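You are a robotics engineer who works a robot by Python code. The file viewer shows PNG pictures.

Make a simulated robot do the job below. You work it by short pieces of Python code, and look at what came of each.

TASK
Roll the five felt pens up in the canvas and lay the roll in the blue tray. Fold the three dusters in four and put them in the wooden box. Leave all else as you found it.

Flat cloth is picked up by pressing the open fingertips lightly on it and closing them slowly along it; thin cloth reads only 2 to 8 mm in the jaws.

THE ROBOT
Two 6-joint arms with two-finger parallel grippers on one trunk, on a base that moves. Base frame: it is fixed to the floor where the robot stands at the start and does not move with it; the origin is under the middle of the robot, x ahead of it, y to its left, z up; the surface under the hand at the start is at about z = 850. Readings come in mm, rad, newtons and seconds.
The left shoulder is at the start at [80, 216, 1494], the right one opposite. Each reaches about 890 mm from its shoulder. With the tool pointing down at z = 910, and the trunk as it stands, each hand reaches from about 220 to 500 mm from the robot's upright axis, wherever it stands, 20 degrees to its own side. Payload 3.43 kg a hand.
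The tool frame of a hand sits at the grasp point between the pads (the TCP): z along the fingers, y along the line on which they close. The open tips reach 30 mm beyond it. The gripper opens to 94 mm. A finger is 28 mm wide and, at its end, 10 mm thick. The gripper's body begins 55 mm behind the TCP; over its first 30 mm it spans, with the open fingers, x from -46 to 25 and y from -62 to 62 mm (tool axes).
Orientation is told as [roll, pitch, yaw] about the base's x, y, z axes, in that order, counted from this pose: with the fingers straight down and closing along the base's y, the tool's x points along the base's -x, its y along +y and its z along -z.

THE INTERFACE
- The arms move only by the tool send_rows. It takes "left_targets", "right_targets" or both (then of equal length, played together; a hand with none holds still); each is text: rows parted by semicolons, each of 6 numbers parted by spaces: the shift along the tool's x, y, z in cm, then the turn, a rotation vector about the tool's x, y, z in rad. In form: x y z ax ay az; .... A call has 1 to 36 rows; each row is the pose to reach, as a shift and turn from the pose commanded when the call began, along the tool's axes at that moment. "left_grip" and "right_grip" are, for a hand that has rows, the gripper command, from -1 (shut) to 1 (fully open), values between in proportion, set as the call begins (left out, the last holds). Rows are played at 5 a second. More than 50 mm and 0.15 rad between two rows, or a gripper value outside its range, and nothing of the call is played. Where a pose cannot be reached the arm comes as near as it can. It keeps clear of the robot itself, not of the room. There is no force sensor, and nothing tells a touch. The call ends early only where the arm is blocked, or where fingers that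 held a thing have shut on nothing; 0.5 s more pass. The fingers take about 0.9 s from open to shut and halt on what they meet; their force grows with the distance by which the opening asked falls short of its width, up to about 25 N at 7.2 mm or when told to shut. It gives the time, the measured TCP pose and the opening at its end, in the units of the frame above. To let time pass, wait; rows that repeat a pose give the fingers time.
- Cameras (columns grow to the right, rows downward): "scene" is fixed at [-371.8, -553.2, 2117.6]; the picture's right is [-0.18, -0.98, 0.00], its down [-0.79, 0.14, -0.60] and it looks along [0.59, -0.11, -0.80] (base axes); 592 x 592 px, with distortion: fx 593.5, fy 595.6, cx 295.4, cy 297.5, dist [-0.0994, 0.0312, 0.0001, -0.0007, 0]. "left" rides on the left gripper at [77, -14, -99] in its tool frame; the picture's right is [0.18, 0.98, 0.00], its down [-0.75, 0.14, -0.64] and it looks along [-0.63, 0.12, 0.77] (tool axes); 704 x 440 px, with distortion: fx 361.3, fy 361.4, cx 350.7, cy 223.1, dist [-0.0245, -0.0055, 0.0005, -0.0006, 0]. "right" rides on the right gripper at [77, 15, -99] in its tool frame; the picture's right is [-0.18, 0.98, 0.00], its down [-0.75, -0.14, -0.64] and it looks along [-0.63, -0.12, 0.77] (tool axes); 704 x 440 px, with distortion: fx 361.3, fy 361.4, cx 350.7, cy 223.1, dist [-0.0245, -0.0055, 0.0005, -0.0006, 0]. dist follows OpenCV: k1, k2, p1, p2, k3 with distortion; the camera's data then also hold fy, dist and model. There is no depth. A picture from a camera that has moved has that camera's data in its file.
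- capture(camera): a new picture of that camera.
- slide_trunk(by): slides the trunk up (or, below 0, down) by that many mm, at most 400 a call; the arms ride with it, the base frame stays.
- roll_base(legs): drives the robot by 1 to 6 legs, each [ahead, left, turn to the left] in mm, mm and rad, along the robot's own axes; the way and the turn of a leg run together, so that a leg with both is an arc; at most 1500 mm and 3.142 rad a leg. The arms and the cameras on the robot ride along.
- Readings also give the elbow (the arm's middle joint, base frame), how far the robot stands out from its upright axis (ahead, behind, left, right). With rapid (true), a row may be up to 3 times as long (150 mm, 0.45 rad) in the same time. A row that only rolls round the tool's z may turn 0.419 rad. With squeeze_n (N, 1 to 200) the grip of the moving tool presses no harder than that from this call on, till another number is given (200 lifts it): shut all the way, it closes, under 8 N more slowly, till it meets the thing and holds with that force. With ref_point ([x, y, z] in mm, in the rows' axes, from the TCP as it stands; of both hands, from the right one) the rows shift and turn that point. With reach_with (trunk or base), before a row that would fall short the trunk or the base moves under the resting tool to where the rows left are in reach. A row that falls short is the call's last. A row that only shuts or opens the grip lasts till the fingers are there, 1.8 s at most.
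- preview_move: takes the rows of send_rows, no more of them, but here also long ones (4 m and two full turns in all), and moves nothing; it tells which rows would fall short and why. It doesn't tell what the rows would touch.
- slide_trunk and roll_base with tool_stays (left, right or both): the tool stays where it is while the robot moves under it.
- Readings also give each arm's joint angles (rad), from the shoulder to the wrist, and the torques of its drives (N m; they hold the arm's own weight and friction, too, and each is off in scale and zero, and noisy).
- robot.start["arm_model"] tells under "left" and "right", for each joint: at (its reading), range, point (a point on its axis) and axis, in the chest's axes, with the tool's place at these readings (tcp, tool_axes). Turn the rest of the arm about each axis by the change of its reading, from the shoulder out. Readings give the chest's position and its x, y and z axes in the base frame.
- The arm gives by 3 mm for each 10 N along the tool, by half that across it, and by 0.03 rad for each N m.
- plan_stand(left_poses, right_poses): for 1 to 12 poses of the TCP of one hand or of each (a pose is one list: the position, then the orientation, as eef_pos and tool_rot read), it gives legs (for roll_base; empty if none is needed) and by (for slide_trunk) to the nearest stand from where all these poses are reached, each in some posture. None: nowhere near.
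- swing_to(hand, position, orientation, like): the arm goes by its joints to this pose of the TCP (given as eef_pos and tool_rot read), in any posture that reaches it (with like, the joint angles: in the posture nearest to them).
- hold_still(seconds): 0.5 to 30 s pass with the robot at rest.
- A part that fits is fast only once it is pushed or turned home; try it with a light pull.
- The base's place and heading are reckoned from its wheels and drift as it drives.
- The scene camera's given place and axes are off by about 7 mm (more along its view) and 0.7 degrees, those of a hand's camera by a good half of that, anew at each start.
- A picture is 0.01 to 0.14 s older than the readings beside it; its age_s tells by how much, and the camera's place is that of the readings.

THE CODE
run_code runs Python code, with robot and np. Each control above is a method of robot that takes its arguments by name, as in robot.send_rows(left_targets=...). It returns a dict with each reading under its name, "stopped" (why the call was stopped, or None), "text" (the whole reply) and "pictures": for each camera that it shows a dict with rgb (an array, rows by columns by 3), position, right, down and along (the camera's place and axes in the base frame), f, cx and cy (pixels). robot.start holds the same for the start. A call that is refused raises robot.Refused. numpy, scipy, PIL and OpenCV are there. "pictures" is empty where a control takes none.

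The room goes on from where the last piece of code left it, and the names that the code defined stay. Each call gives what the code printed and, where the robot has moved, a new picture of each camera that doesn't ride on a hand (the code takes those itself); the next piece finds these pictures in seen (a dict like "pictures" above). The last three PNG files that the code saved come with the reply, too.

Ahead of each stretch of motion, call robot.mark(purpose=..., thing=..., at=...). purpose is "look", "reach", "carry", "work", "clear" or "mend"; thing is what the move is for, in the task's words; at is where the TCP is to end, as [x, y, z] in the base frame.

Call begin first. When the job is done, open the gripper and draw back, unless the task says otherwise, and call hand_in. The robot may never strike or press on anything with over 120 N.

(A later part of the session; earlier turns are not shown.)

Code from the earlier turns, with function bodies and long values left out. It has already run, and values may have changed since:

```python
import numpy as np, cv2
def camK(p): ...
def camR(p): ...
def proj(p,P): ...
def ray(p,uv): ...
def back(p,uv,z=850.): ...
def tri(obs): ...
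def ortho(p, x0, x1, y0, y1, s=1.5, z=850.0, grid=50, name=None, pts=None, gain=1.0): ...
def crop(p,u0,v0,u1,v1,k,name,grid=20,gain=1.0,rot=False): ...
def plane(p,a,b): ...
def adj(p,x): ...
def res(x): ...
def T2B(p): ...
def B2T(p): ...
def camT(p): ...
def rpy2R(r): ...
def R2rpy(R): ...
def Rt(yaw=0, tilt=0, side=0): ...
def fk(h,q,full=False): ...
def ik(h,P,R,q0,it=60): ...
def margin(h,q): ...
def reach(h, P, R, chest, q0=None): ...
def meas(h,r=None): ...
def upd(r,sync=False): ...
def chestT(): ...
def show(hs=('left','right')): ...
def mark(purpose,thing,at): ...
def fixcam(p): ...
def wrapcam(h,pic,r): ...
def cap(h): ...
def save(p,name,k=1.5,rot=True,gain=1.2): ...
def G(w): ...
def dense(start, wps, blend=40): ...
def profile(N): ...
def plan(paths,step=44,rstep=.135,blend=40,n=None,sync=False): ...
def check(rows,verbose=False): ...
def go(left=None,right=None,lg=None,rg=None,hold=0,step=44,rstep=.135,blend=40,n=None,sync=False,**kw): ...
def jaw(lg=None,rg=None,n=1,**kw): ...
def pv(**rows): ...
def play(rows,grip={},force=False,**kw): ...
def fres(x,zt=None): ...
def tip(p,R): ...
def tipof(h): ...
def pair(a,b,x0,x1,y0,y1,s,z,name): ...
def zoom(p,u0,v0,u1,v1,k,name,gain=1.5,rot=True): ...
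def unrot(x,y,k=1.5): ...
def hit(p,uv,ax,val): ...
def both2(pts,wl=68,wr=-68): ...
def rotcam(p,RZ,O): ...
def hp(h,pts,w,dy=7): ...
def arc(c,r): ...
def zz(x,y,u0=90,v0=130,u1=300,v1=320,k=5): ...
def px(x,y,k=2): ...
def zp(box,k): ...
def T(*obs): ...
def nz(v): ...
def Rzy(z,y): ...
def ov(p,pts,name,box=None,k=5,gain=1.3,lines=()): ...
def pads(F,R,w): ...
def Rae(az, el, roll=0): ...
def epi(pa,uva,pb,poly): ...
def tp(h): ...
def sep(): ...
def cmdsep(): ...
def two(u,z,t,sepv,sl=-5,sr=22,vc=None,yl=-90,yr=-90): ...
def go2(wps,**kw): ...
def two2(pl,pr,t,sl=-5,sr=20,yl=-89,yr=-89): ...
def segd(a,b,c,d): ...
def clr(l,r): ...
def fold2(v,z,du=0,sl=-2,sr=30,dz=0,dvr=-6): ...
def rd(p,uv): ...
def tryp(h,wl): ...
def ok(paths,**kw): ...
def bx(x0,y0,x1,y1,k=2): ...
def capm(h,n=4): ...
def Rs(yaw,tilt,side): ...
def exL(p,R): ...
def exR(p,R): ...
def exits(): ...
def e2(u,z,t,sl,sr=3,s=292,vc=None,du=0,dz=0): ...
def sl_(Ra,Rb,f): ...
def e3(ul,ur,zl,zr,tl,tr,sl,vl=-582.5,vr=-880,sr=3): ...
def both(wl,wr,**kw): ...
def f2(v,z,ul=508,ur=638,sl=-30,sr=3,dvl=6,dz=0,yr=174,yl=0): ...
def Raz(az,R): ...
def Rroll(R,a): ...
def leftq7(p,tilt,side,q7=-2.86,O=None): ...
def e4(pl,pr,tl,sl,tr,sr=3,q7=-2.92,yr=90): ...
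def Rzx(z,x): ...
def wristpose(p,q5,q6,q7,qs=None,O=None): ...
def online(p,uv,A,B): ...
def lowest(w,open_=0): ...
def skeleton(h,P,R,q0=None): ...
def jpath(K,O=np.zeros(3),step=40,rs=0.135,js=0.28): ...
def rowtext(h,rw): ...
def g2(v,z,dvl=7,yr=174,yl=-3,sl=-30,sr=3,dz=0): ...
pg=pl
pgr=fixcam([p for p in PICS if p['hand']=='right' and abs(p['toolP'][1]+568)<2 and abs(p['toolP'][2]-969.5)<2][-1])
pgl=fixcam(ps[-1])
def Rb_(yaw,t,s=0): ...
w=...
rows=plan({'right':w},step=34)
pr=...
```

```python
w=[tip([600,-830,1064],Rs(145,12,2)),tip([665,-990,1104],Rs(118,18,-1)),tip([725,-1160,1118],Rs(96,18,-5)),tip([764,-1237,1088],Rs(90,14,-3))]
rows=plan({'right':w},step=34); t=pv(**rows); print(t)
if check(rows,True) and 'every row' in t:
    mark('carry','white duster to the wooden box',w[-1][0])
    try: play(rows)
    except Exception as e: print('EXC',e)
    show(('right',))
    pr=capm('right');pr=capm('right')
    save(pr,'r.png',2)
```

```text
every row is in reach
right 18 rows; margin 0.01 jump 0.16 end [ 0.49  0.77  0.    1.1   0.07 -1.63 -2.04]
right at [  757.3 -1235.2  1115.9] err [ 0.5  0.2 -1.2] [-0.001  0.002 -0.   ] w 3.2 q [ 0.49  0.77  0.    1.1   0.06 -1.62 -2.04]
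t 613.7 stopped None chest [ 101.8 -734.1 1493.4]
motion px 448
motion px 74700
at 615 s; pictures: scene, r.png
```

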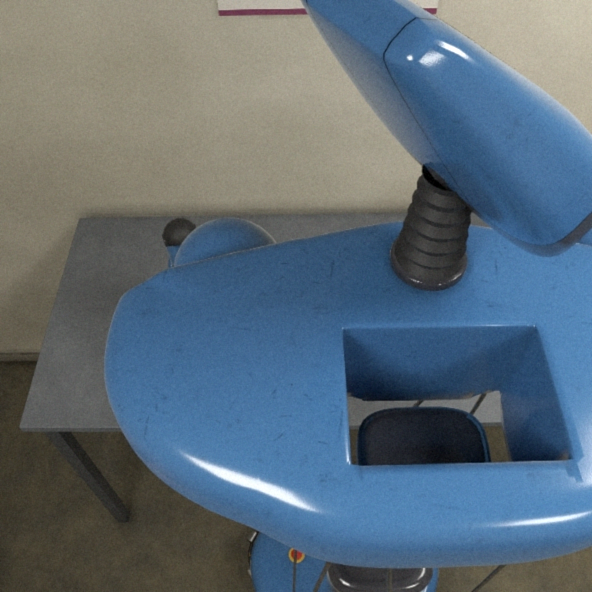

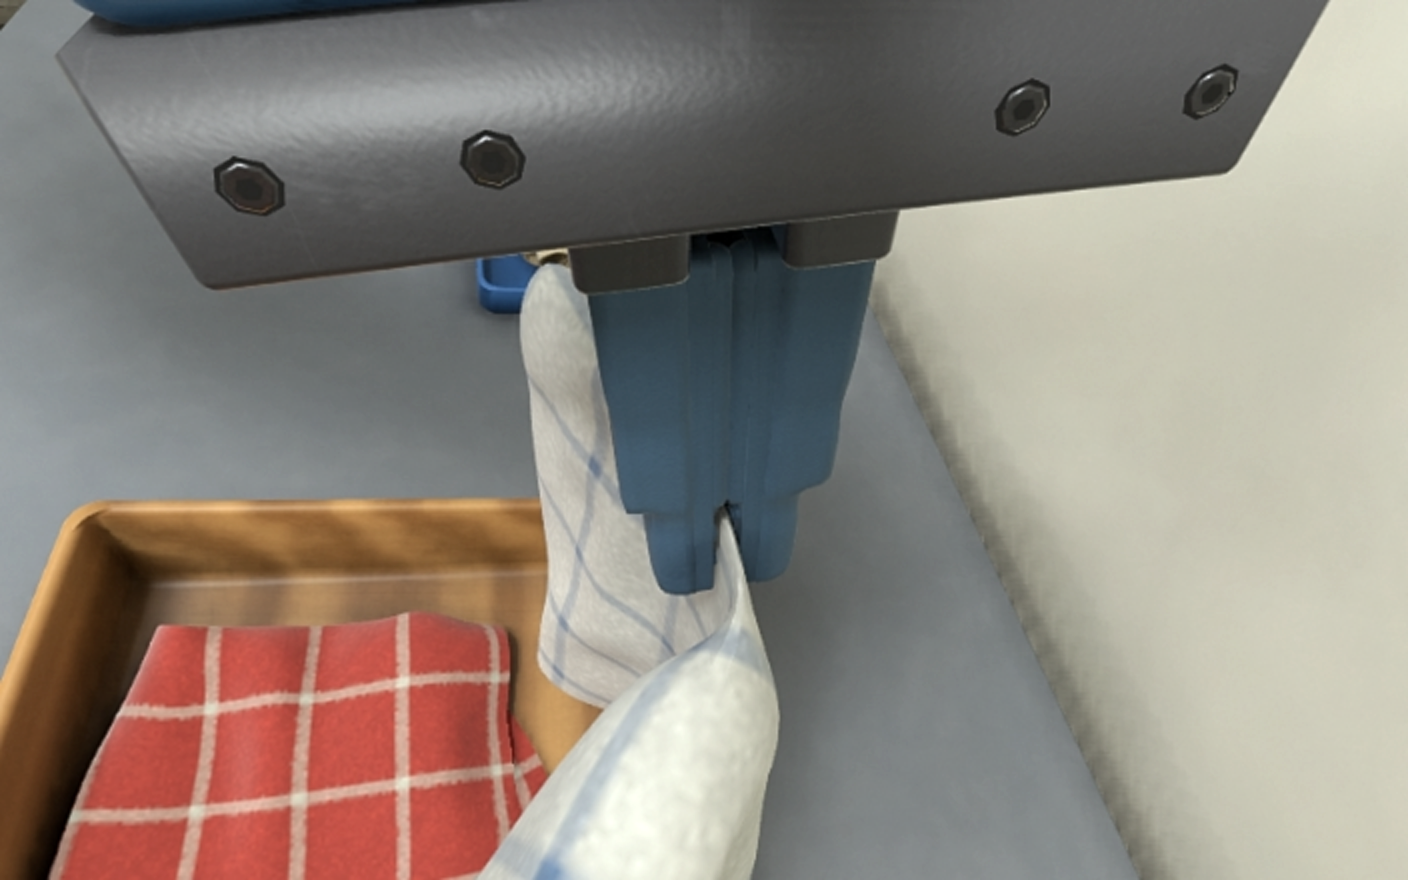

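```python
pr=capm('right')
for z in (920,930,940):
    print(z,[back(pr,px(*q),z).round() for q in [(540,662),(565,690),(605,708)]])
print('rim',[back(pr,px(*q),915).round() for q in [(100,510),(530,505)]])
print('red',[back(pr,px(*q),865).round() for q in [(160,628),(505,628),(510,715),(548,775),(55,875)]])
print(pr['position'].round())
print([back(pr,px(*q),1100).round() for q in [(540,280),(560,265),(550,870),(620,870),(750,870)]])
```

```text
motion px 0
920 [array([  744., -1199.,   920.]), array([  753., -1211.,   920.]), array([  768., -1220.,   920.])]
930 [array([  743., -1203.,   930.]), array([  752., -1215.,   930.]), array([  766., -1223.,   930.])]
940 [array([  742., -1207.,   940.]), array([  751., -1218.,   940.]), array([  765., -1226.,   940.])]
rim [array([  574., -1121.,   915.]), array([  744., -1122.,   915.])]
red [array([  587., -1150.,   865.]), array([  733., -1160.,   865.]), array([  735., -1202.,   865.]), array([  750., -1229.,   865.]), array([  573., -1244.,   865.])]
[  718. -1307.  1206.]
[array([  732., -1182.,  1100.]), array([  737., -1176.,  1100.]), array([  728., -1294.,  1100.]), array([  737., -1296.,  1100.]), array([  754., -1298.,  1100.])]
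at 615 s; pictures: none, as the robot has not moved
```

```python
w=[tip([814,-1237,1086],Rs(90,14,-3)),tip([785,-1237,1042],Rs(90,16,-3)),tip([715,-1237,990],Rs(90,18,-2))]
rows=plan({'right':w},step=22,blend=14); t=pv(**rows); print(t)
if check(rows,True) and 'every row' in t:
    mark('carry','white duster into the wooden box',w[-1][0])
    try: play(rows)
    except Exception as e: print('EXC',e)
    show(('right',))
    pr=capm('right');pr=capm('right')
    save(pr,'r.png',2)
```

```text
every row is in reach
right 10 rows; margin 0.42 jump 0.15 end [ 0.55  0.54  0.    1.18  0.13 -1.43 -2.11]
right at [  706.3 -1235.9  1017.6] err [ 0.5  0.1 -0.9] [-0.002  0.01  -0.002] w 3.2 q [ 0.55  0.55  0.    1.17  0.13 -1.44 -2.11]
t 617.8 stopped None chest [ 101.8 -734.1 1493.4]
motion px 0
motion px 0
at 618 s; pictures: scene, r.png
```

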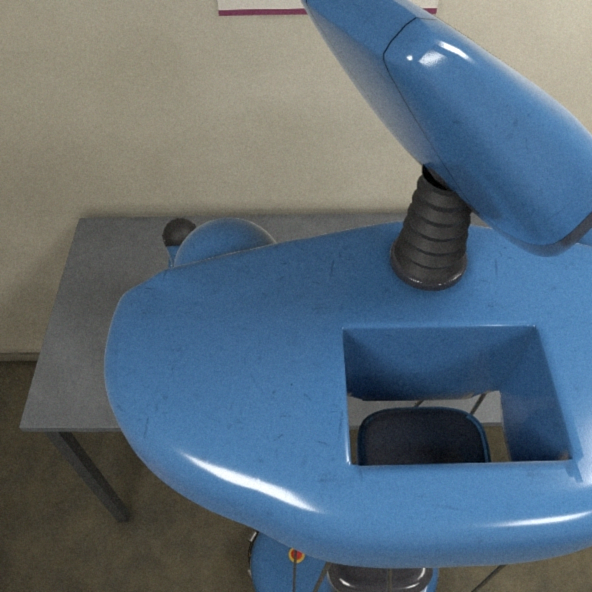

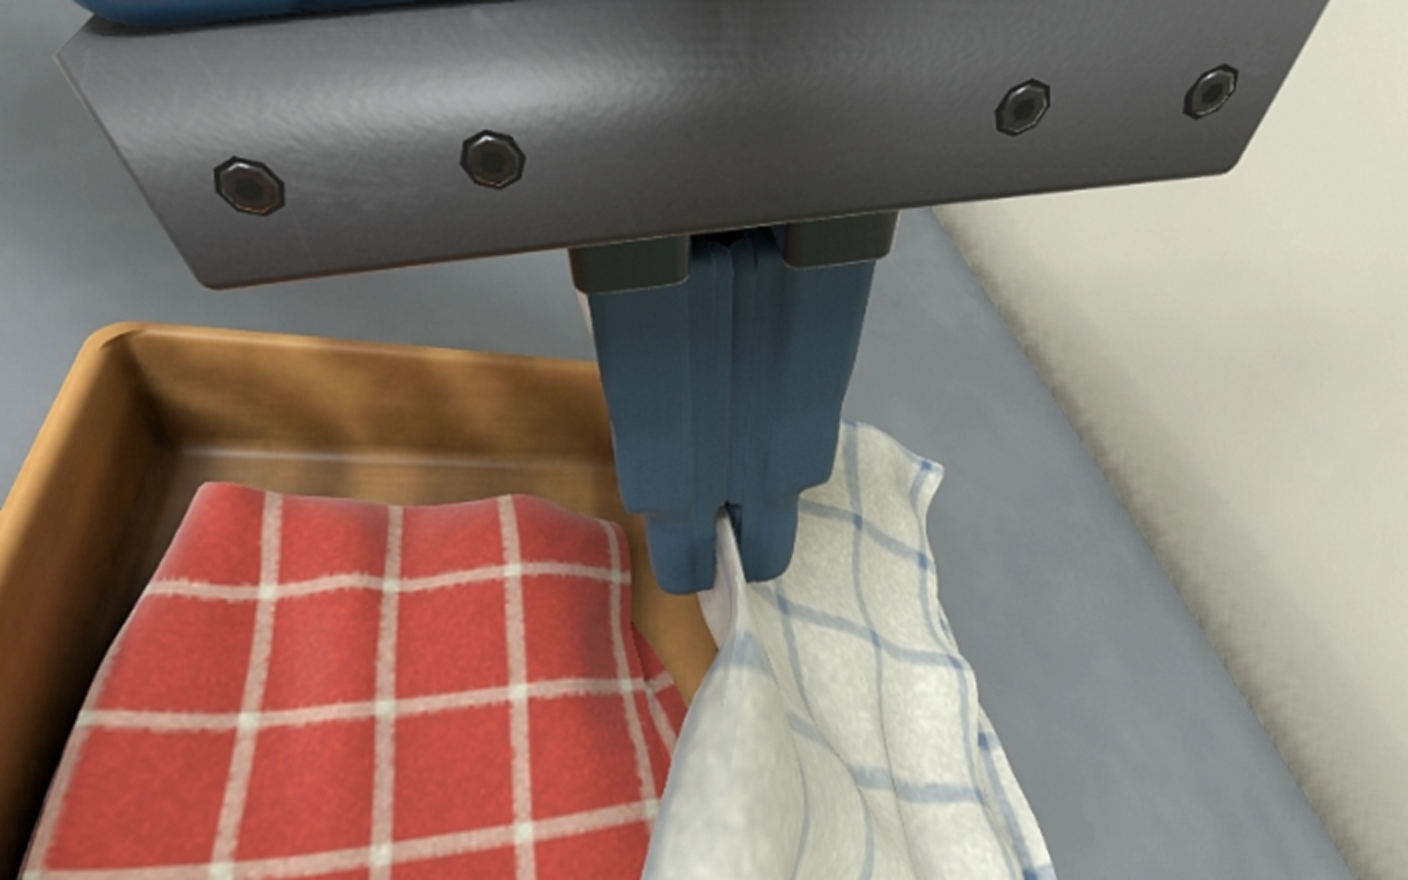

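```python
w=[tip([662,-1237,945],Rs(90,17,-1)),tip([628,-1237,908],Rs(90,15,0)),tip([612,-1237,890],Rs(90,13,0))]
rows=plan({'right':w},step=20,blend=14); t=pv(**rows); print(t)
if check(rows,True) and 'every row' in t:
    mark('carry','white duster into the wooden box',w[-1][0])
    try: play(rows)
    except Exception as e: print('EXC',e)
    show(('right',))
    pr=capm('right');pr=capm('right')
    save(pr,'r.png',2)
```

```text
every row is in reach
right 9 rows; margin 0.58 jump 0.04 end [ 0.66  0.35  0.    1.2   0.14 -1.36 -2.24]
right at [  605.1 -1236.8   918.4] err [-0.1  0.2 -0.8] [0.002 0.009 0.001] w 3.2 q [ 0.66  0.35  0.    1.19  0.14 -1.37 -2.24]
t 620.1 stopped None chest [ 101.8 -734.2 1493.4]
motion px 0
motion px 0
at 620 s; pictures: scene, r.png
```

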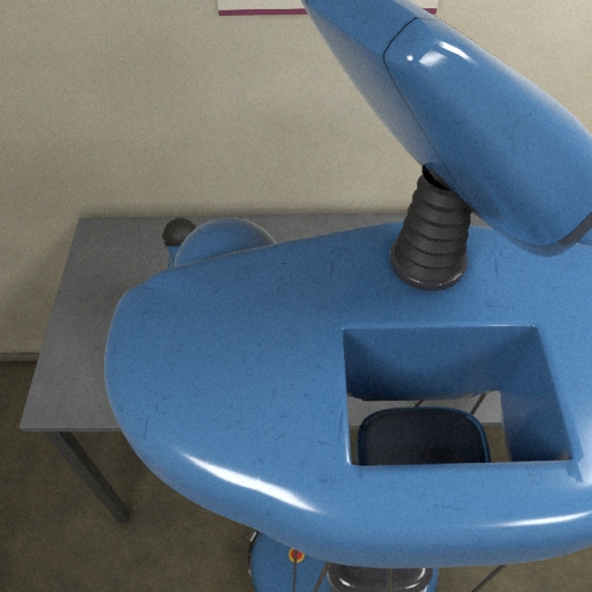

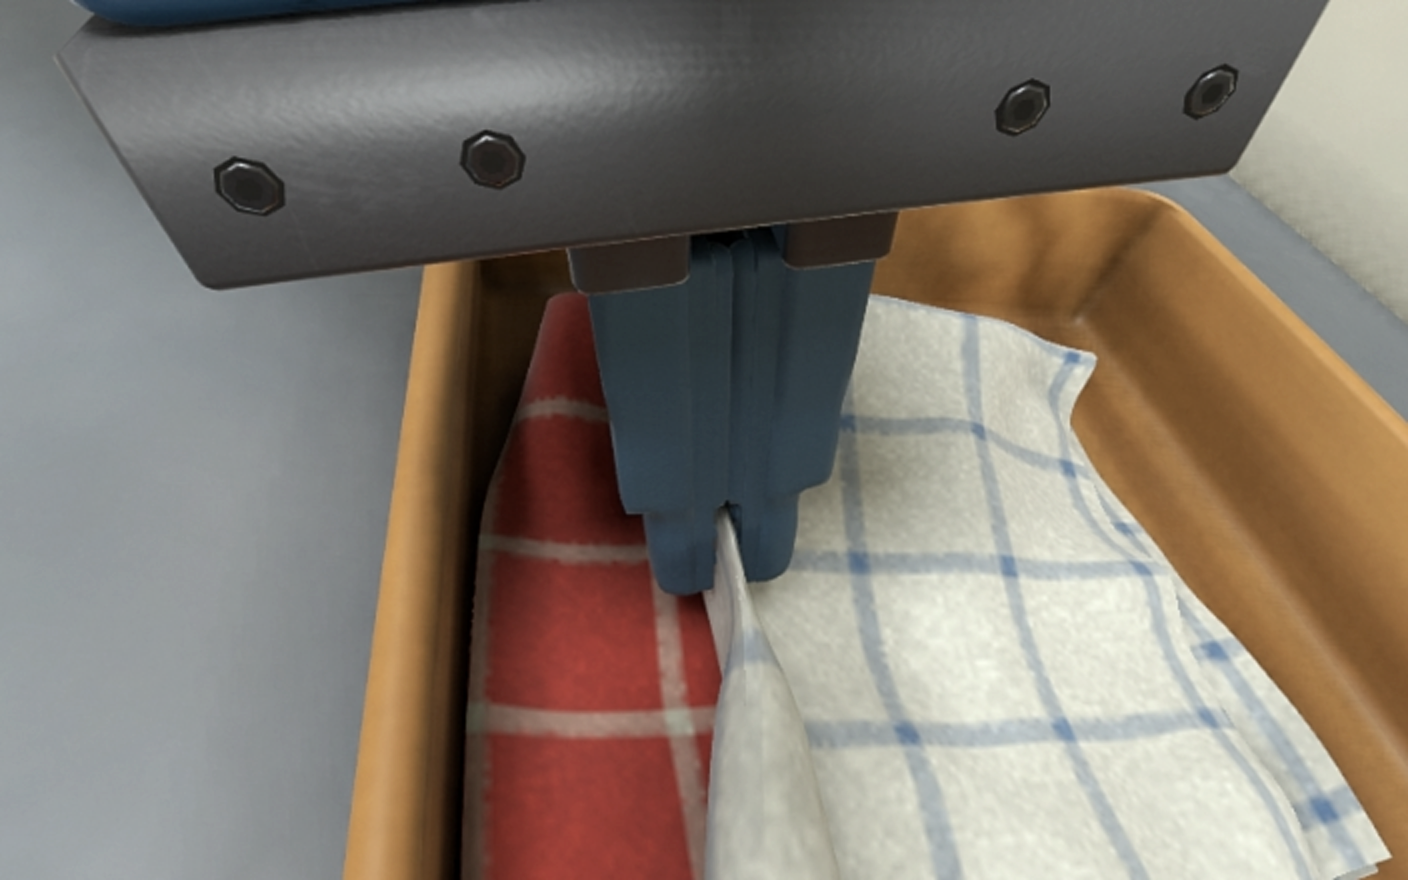

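```python
try:
    mark('clear','white duster',tip([640,-1200,1010],Rs(90,8,0))[0])
    jaw(rg=26,n=1)
    go(right=[tip([603,-1237,903],Rs(90,13,0)),tip([596,-1237,940],Rs(90,13,0)),tip([600,-1215,1000],Rs(90,16,0))],step=26,blend=14)
except Exception as e: print('EXC',e)
show(('right',))
pr=capm('right');pr=capm('right')
save(pr,'r.png',2); ortho(pr,540,830,-1390,-1090,3,878,name='o.png')
```

```text
right at [  591.7 -1214.1  1029.1] err [-0.   0.9  0.3] [-0.     0.002  0.   ] w 26.2 q [ 0.65  0.26  0.    1.66  0.17 -1.69 -2.17]
t 622.7 stopped None chest [ 101.8 -734.2 1493.4]
motion px 0
motion px 0
at 623 s; pictures: scene, r.png, o.png
```

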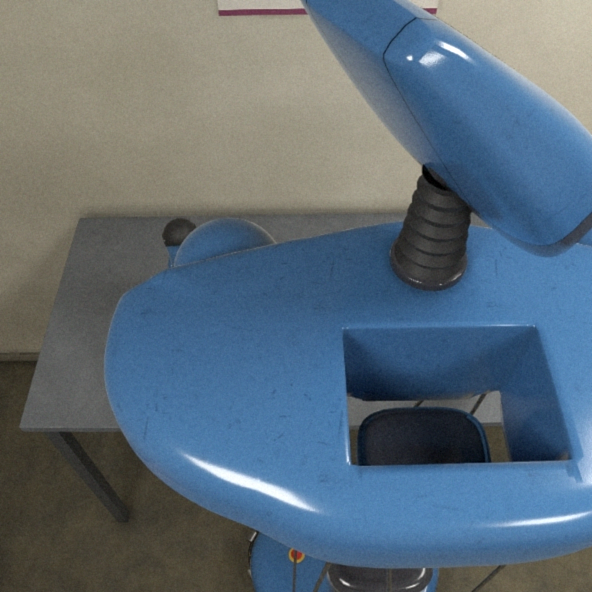

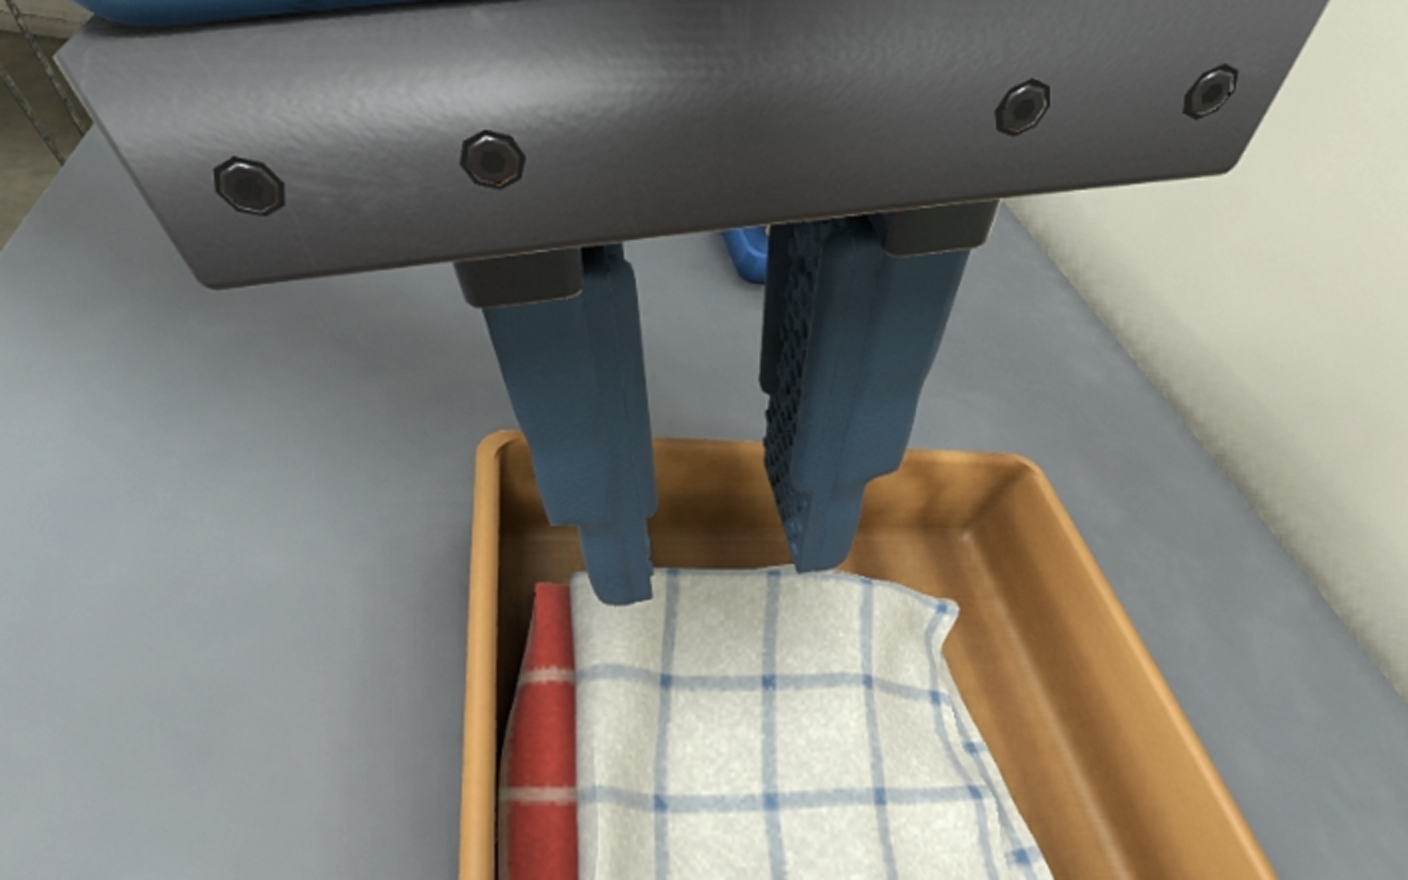

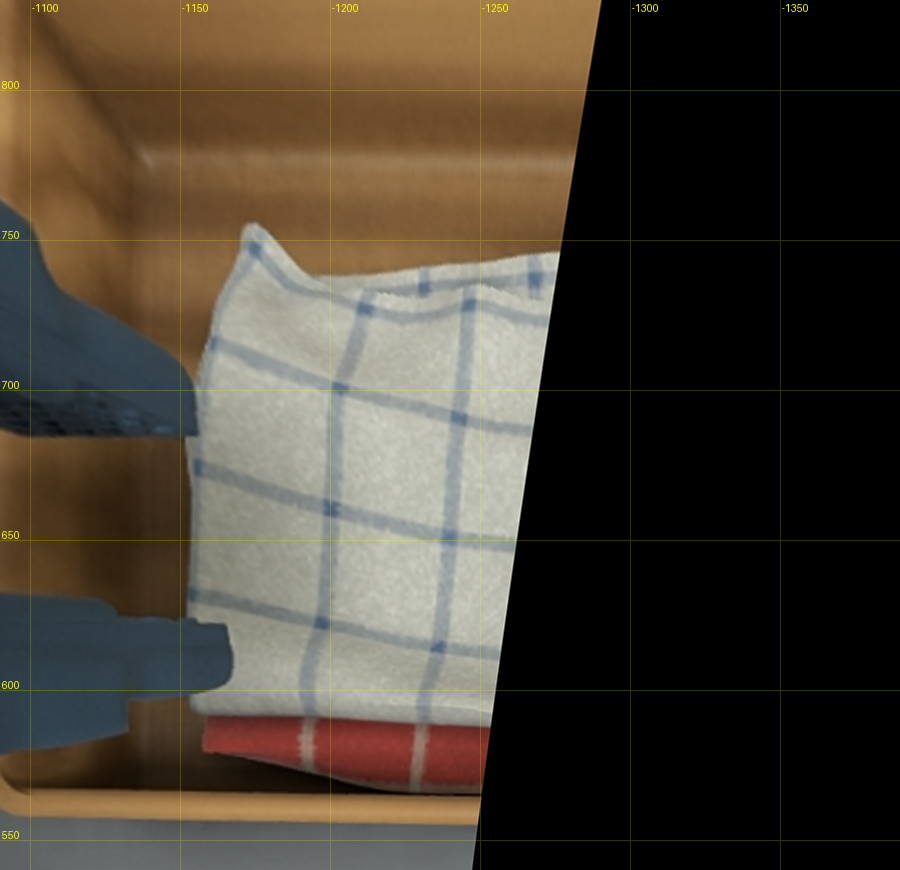

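```python
zr=zp(bx(960,560,1408,880),5); zl=zp(bx(0,0,300,220),7)
print('corner',T((pgr,zr(143,140)),(pgl,zl(572,620))))
print('corner on table',back(pgr,zr(143,140),852).round(1),back(pgl,zl(572,620),852).round(1))
print('tip',back(pgr,zr(64,240),854).round(1))
print('edge', [back(pgl,zl(*q),855).round(1) for q in [(800,590),(690,545),(478,497),(288,425),(98,318)]])
print('edge', [back(pg,px(*q),855).round(1) for q in [(775,852),(677,785),(587,722)]])
print(T((pgl,zl(478,497)),(pg,px(775,852))),T((pgl,zl(288,425)),(pg,px(677,785))),T((pgl,zl(98,318)),(pg,px(587,722))))
```

```text
corner (array([ 636. , -405. ,  851.6]), array([0., 0.]))
corner on table [ 636.1 -405.4  852. ] [ 635.3 -405.7  852. ]
tip [ 644.5 -432.7  854. ]
edge [array([ 642.4, -428.3,  855. ]), array([ 649.1, -411.2,  855. ]), array([ 653.9, -382.4,  855. ]), array([ 665.5, -349.6,  855. ]), array([ 687.9, -305. ,  855. ])]
edge [array([ 655.3, -377.9,  855. ]), array([ 670. , -343.7,  855. ]), array([ 685.7, -307.7,  855. ])]
(array([ 656.9, -378.5,  852.8]), array([0.7, 0.7])) (array([ 671.4, -343.4,  852.1]), array([0.1, 0.1])) (array([ 685.1, -308. ,  856.2]), array([0.1, 0.1]))
at 623 s; pictures: none, as the robot has not moved
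```

```python
wl=[tip([655,-385,950],Rt(45,8,0)),tip([646,-408,910],Rt(75,0,0))]
wr=[tip([575,-1080,1005],Rs(90,20,28)),tip([535,-930,982],Rae(62,24))]
rows,ff,t=both(wl,wr,step=40); print(len(rows['left']),ff,t)
if check(rows,True) and 'every row' in t and min(ff)>112:
    mark('reach','green duster: edge by its corner',wl[-1][0])
    try: play(rows,{'left':34,'right':20})
    except Exception as e: print('EXC',e)
    show()
    pl=capm('left');pl=capm('left'); pr=capm('right')
    save(pl,'l.png',2);save(pr,'r.png',2)
```

```text
16 [558, 551, 544, 540, 537, 533, 531, 527, 523, 519, 514, 508, 502, 496, 493, 491] every row is in reach
left 16 rows; margin 0.37 jump 0.14 end [ 0.23  0.35  0.    1.27 -0.   -1.62  1.08]
right 16 rows; margin 0.15 jump 0.12 end [ 0.6  -0.13  0.    1.66  1.15 -1.65 -1.66]
left at [ 645.6 -408.4  940.3] err [-0.4 -0.4  0.3] [ 0.003 -0.003 -0.002] w 34.4 q [ 0.22  0.35  0.    1.28 -0.   -1.62  1.08]
right at [ 522.1 -953.9  995.1] err [-0.1  0.3  0.9] [-0.002  0.007 -0.001] w 20.1 q [ 0.6  -0.13  0.    1.66  1.14 -1.65 -1.64]
t 626.2 stopped None chest [ 101.5 -733.9 1493.4]
motion px 236186
motion px 0
motion px 0
at 626 s; pictures: scene, l.png, r.png
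```

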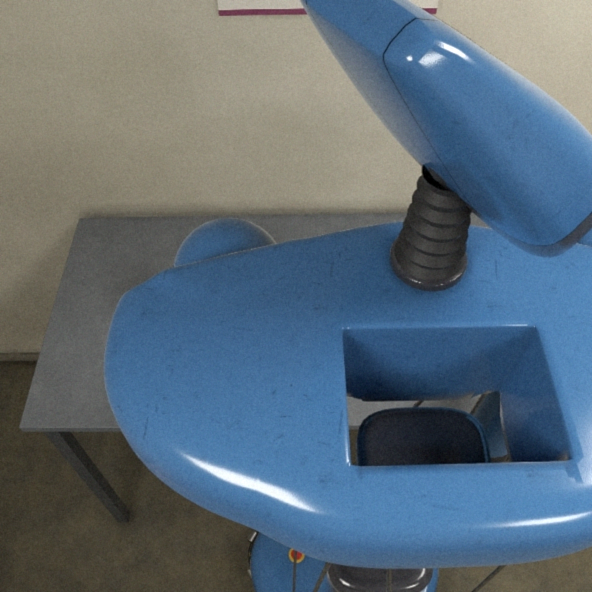

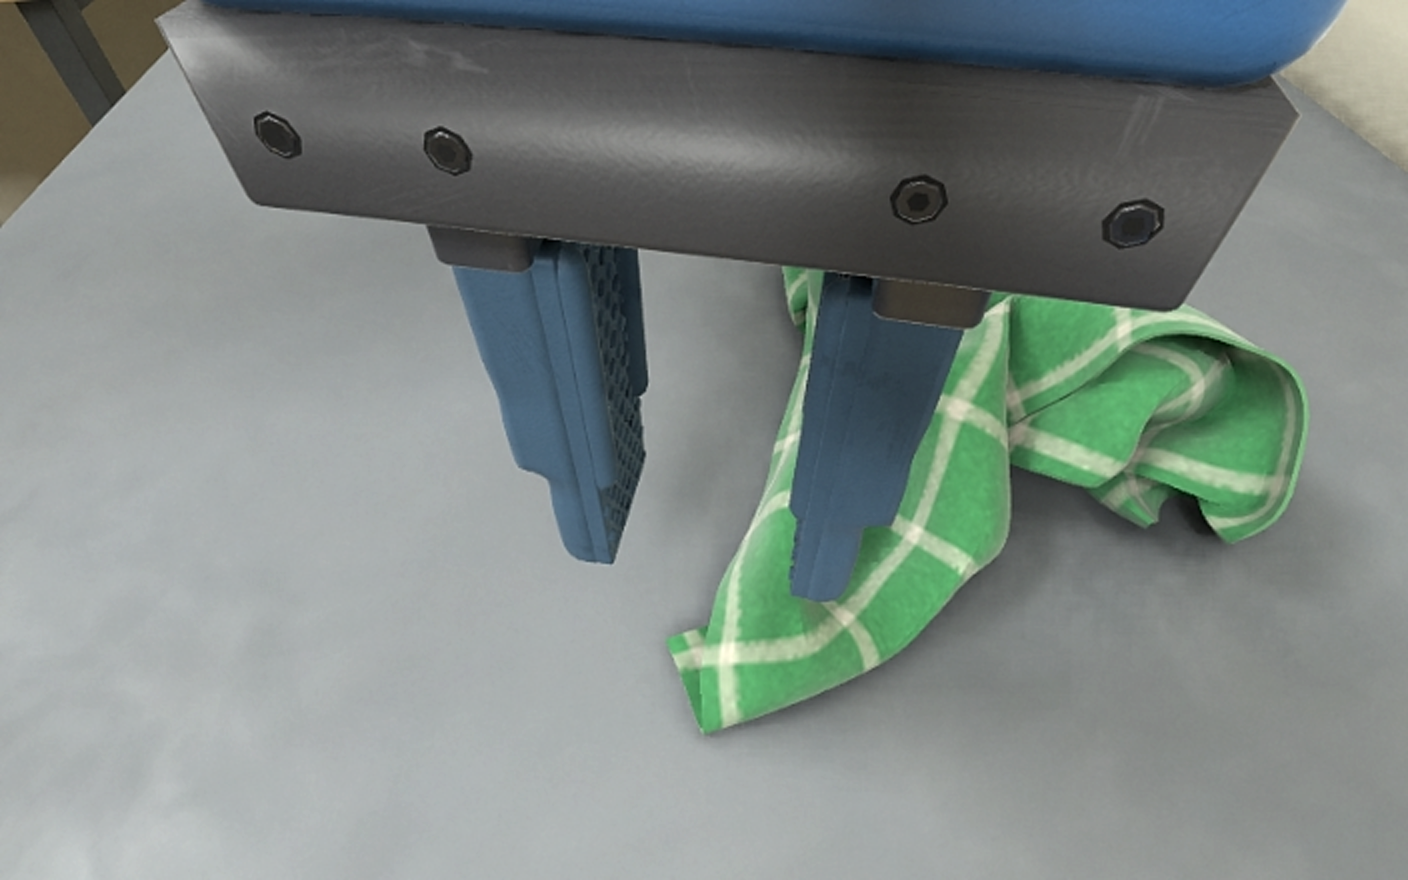

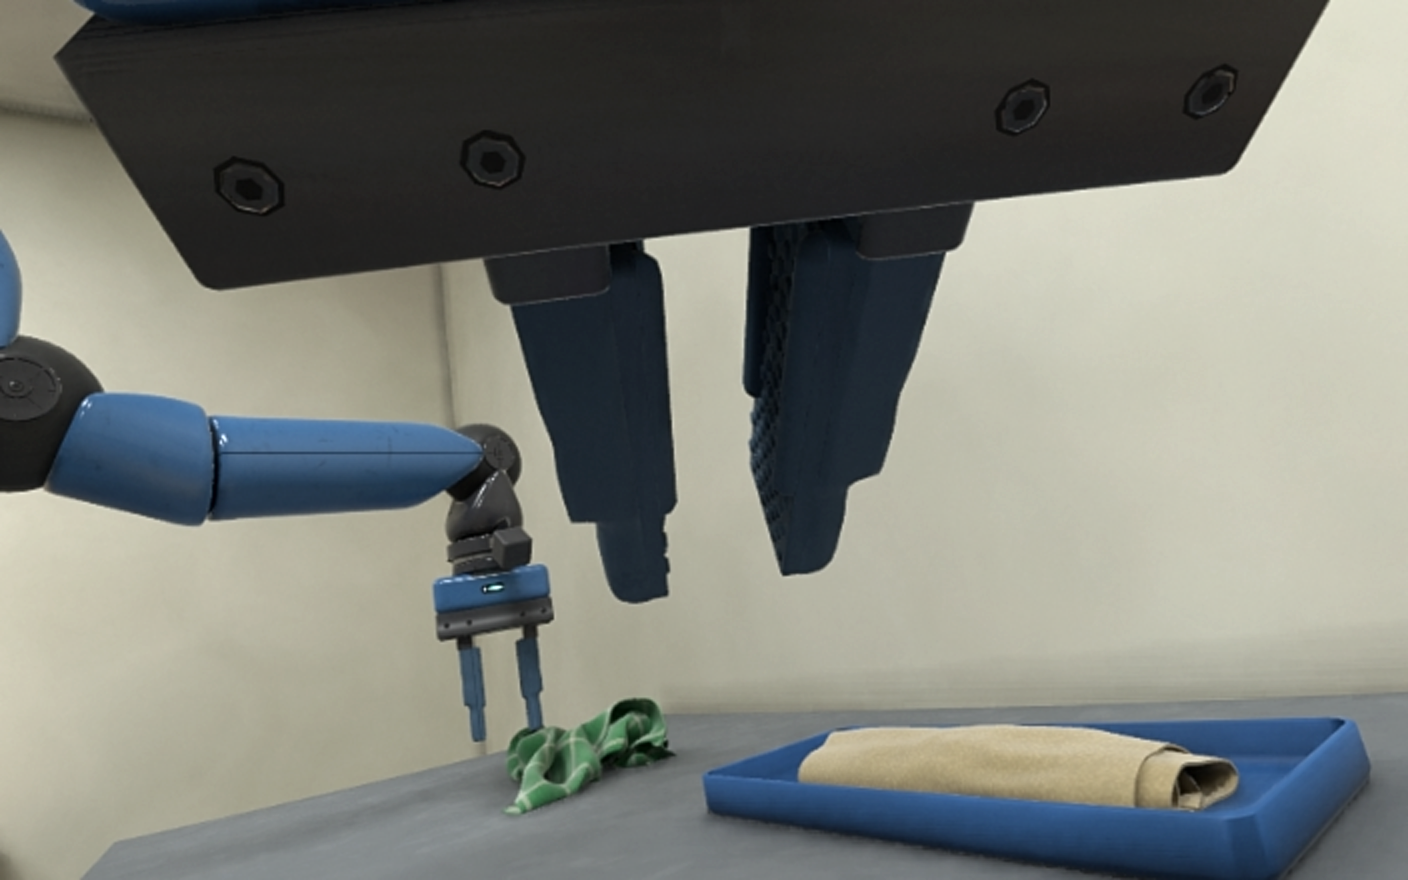

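```python
pl=capm('left',6); pg2=pl
zoom(pl,*bx(980,270,1340,570),6,'z1.png',1.1); zoom(pl,*bx(620,500,940,780),6,'z2.png',1.1); zoom(pr,*bx(480,670,700,830),9,'z3.png',1.3)
print([back(pl,px(*q),852).round() for q in [(1230,542),(1145,527)]])
```

```text
motion px 0
[array([ 807., -389.,  852.]), array([ 783., -382.,  852.])]
at 626 s; pictures: z1.png, z2.png, z3.png
```

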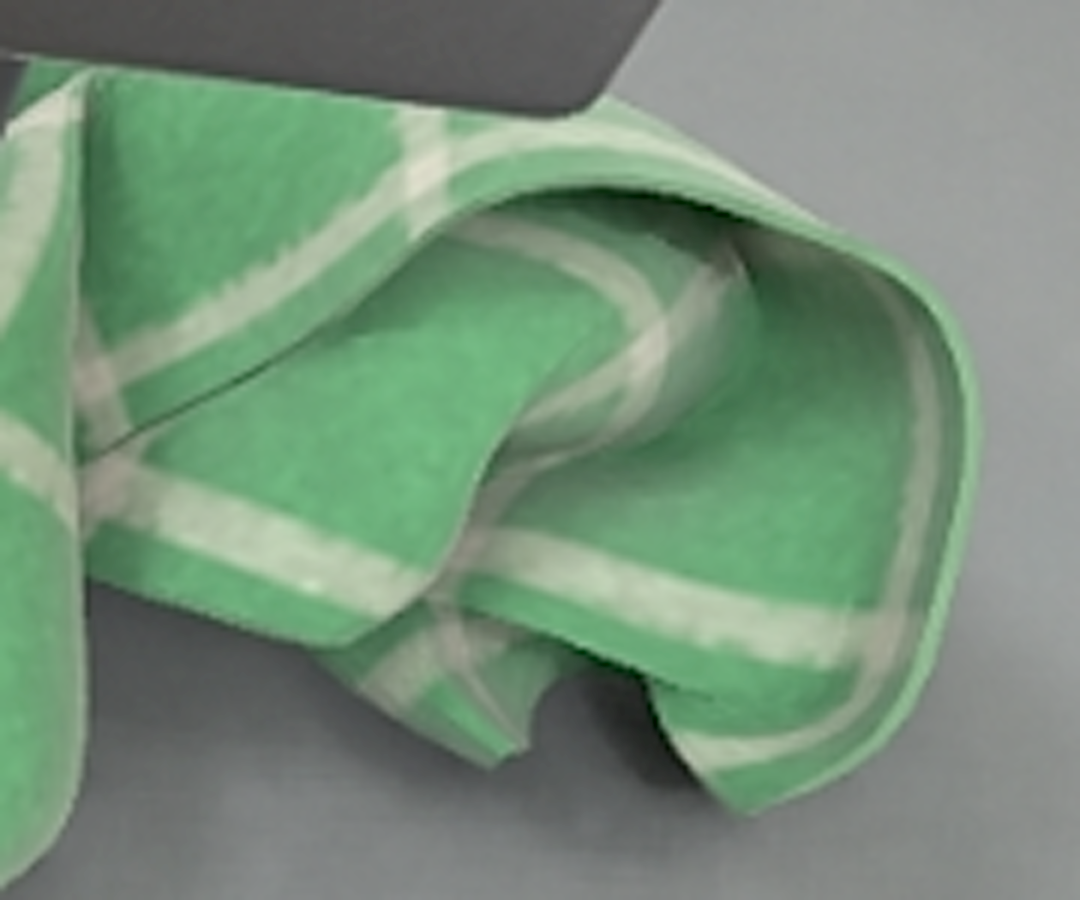

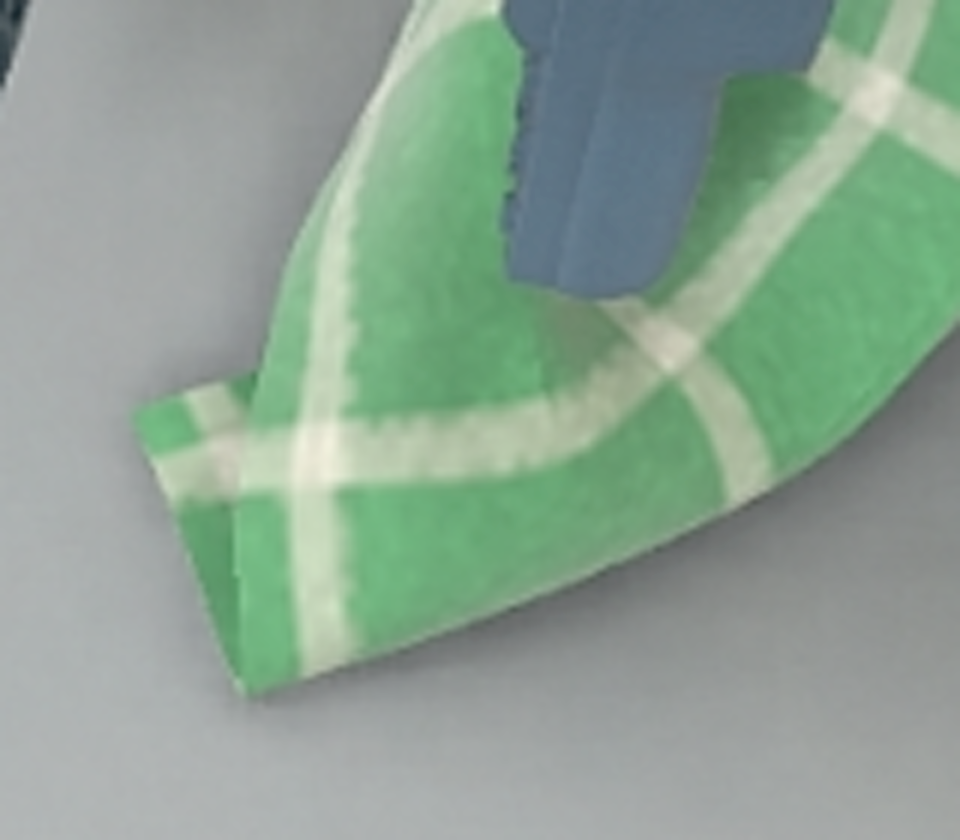

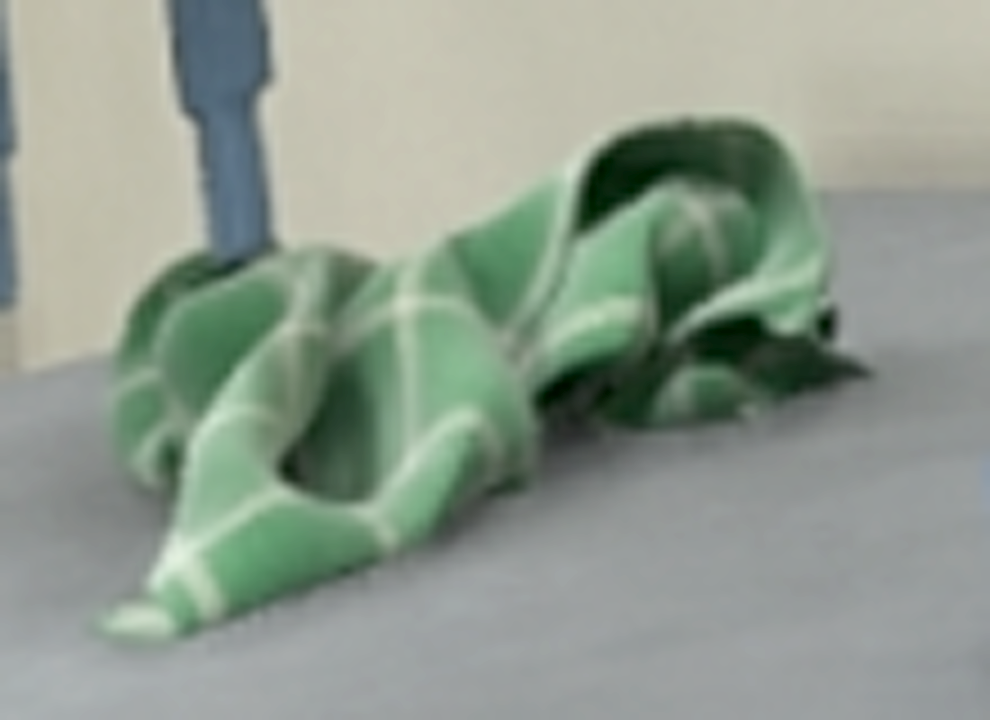

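```python
Rg_=Rt(78,0,0); ng=np.array([np.cos(np.radians(-12)),np.sin(np.radians(-12)),0])
E0=np.array([648.5,-413,853.2]); 
mark('reach','green duster: edge by its corner',tip(E0+1.5*ng,Rg_)[0])
try: go(left=[tip(E0+1.5*ng,Rg_)],step=18)
except Exception as e: print('EXC',e)
show(('left',))
pl=capm('left');pl=capm('left'); pr=capm('right')
zoom(pl,*bx(520,380,940,720),5,'z1.png',1.3); zoom(pr,*bx(460,720,620,840),12,'z3.png',1.3)
```

```text
left at [ 650.  -414.   883.6] err [-0.  -0.6  0.4] [ 0.003  0.003 -0.003] w 34.4 q [ 0.21  0.39  0.    1.03 -0.   -1.42  1.14]
t 627.6 stopped None chest [ 101.6 -734.  1493.4]
motion px 0
motion px 0
motion px 0
at 628 s; pictures: scene, z1.png, z3.png
```

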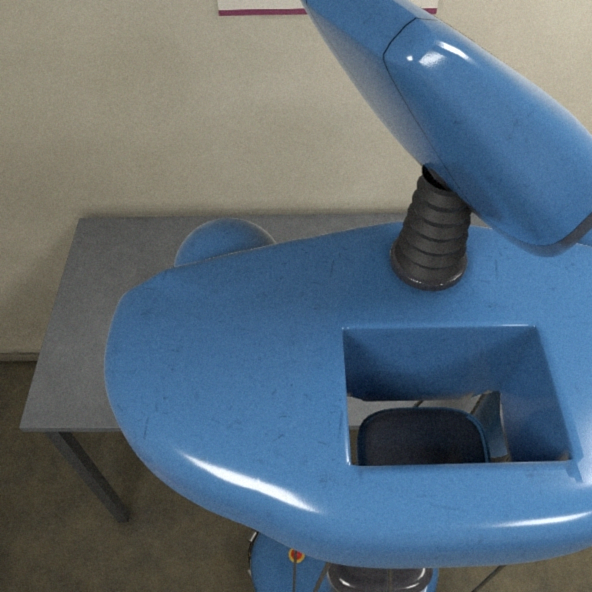

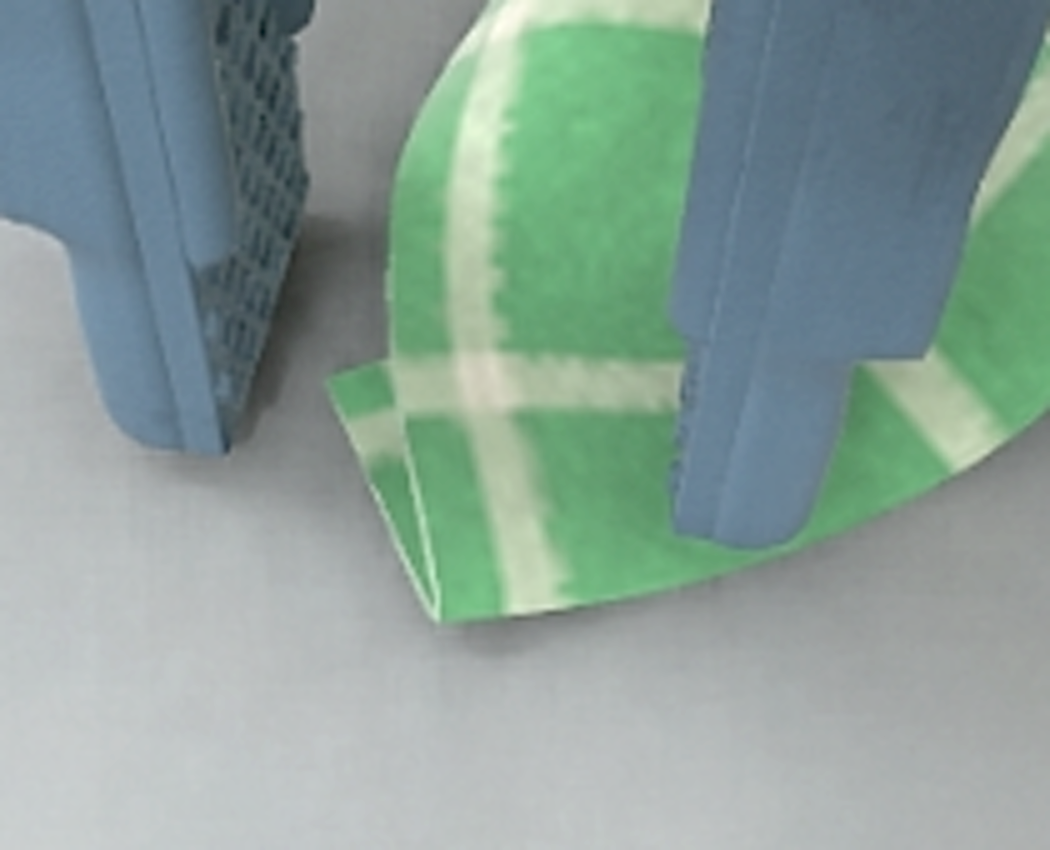

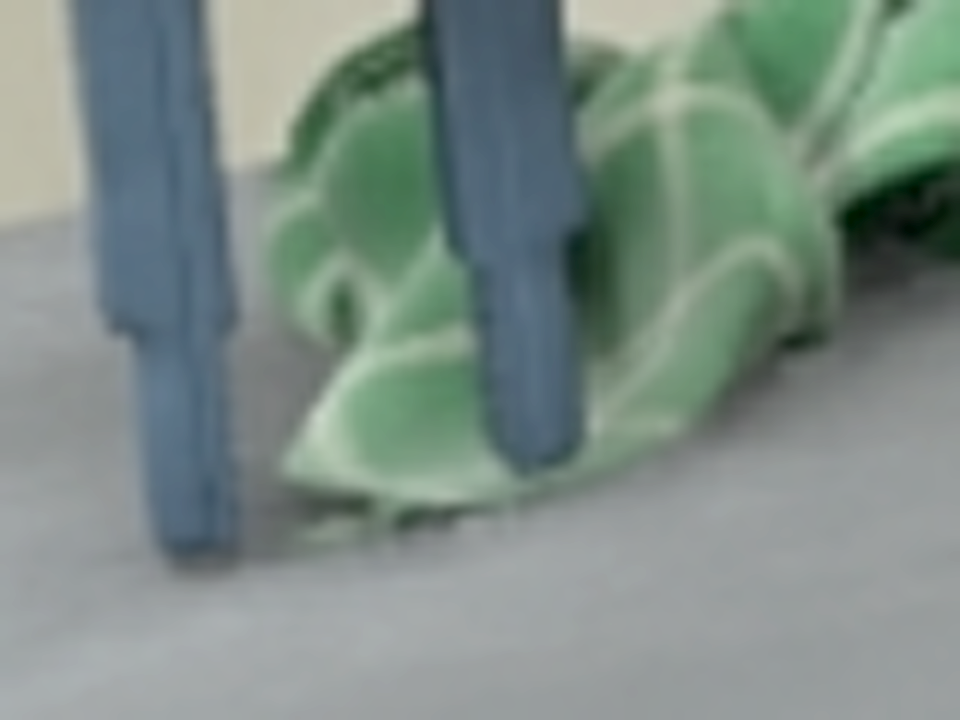

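```python
Rg2=Raz(-12,Rs(90,-5,0))
try:
    go(left=[tip(E0+9*ng+[0,0,1.6],Rg2),tip(E0+17*ng+[0,0,1.0],Rg2)],lg=0,n=4,squeeze_n=12,blend=5)
    show(('left',))
except Exception as e: print('EXC',e)
pl=capm('left');pl=capm('left'); pr=capm('right')
zoom(pl,*bx(520,380,940,720),5,'z1.png',1.3); zoom(pr,*bx(460,720,620,840),12,'z3.png',1.3)
```

```text
left at [ 668.1 -417.4  884.3] err [ 0.4 -0.3  0.2] [ 0.     0.002 -0.003] w 12.2 q [ 0.18  0.53  0.    0.81 -0.04 -1.42  1.18]
t 628.9 stopped None chest [ 101.6 -734.1 1493.4]
motion px 0
motion px 66633
motion px 175443
at 629 s; pictures: scene, z1.png, z3.png
```

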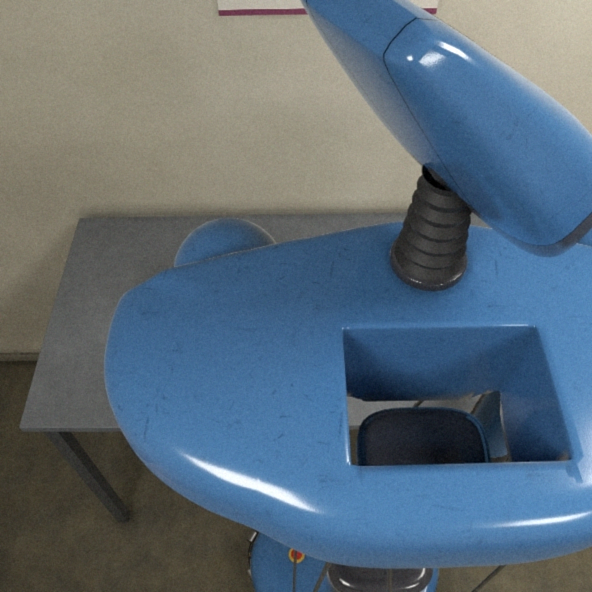

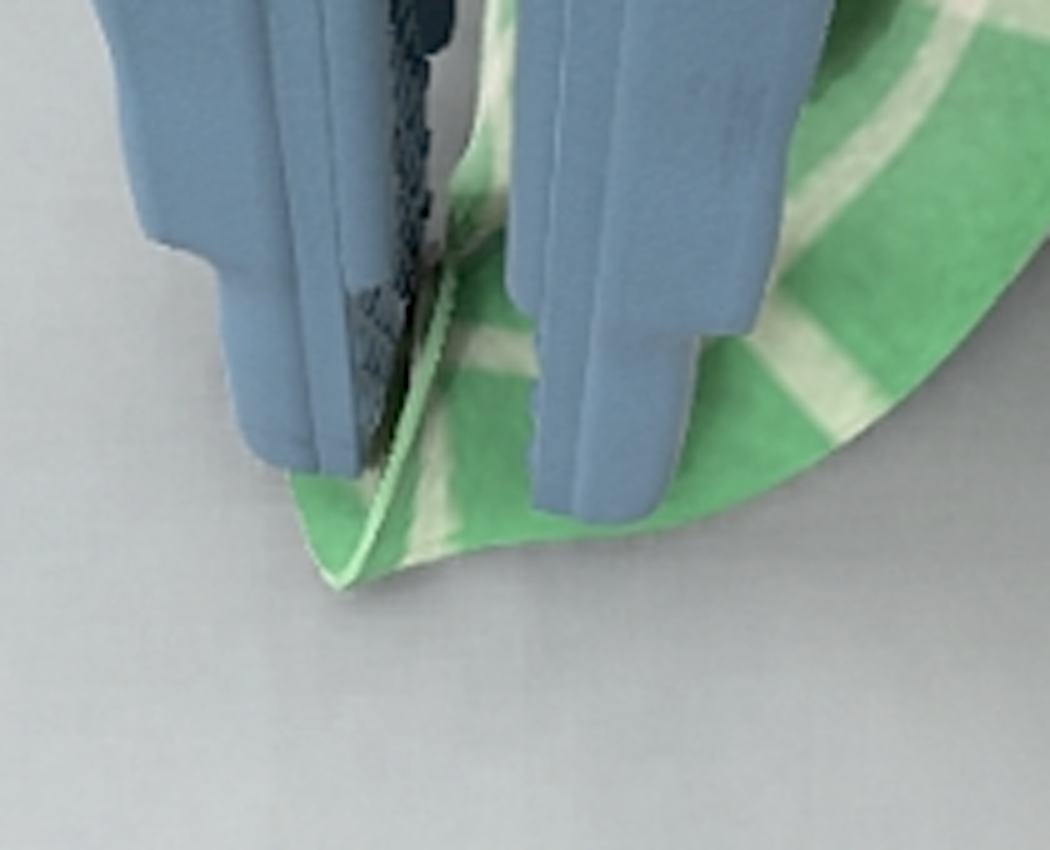

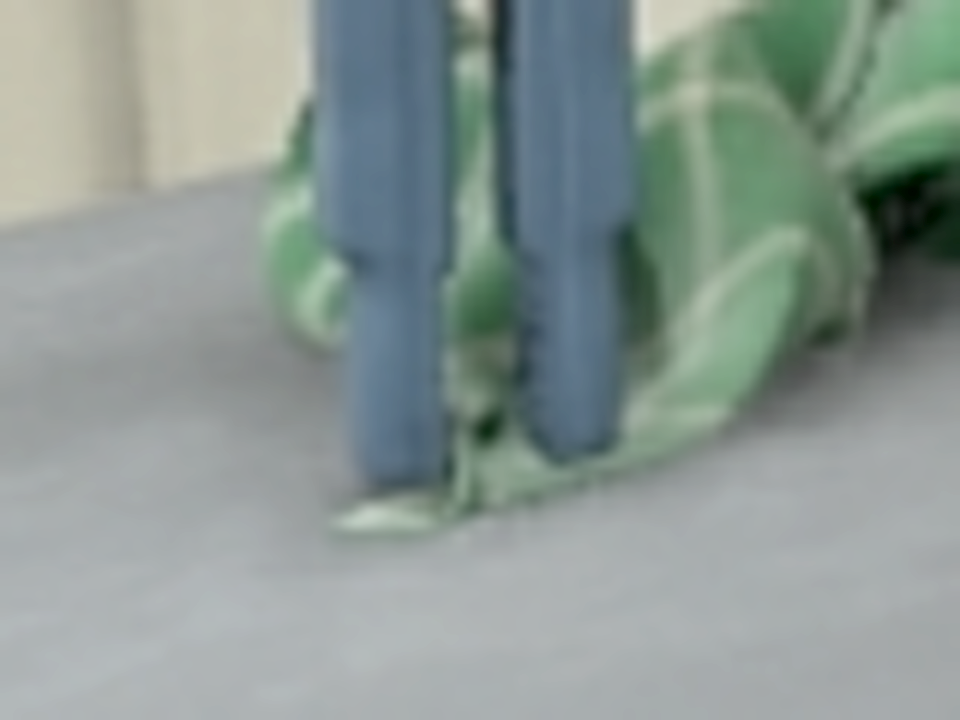

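```python
try:
    jaw(lg=0,n=1,squeeze_n=25)
    show(('left',))
except Exception as e: print('EXC',e)
pl=capm('left');pl=capm('left'); pr=capm('right')
zoom(pl,*bx(520,380,940,720),5,'z1.png',1.3); zoom(pr,*bx(460,720,620,840),12,'z3.png',1.3)
```

```text
left at [ 667.6 -417.7  884.4] err [-0.1 -0.6  0.3] [ 0.     0.002 -0.003] w 1.9 q [ 0.18  0.52  0.    0.81 -0.04 -1.42  1.18]
t 629.7 stopped None chest [ 101.7 -734.1 1493.4]
motion px 0
motion px 0
motion px 2680
at 630 s; pictures: scene, z1.png, z3.png
```

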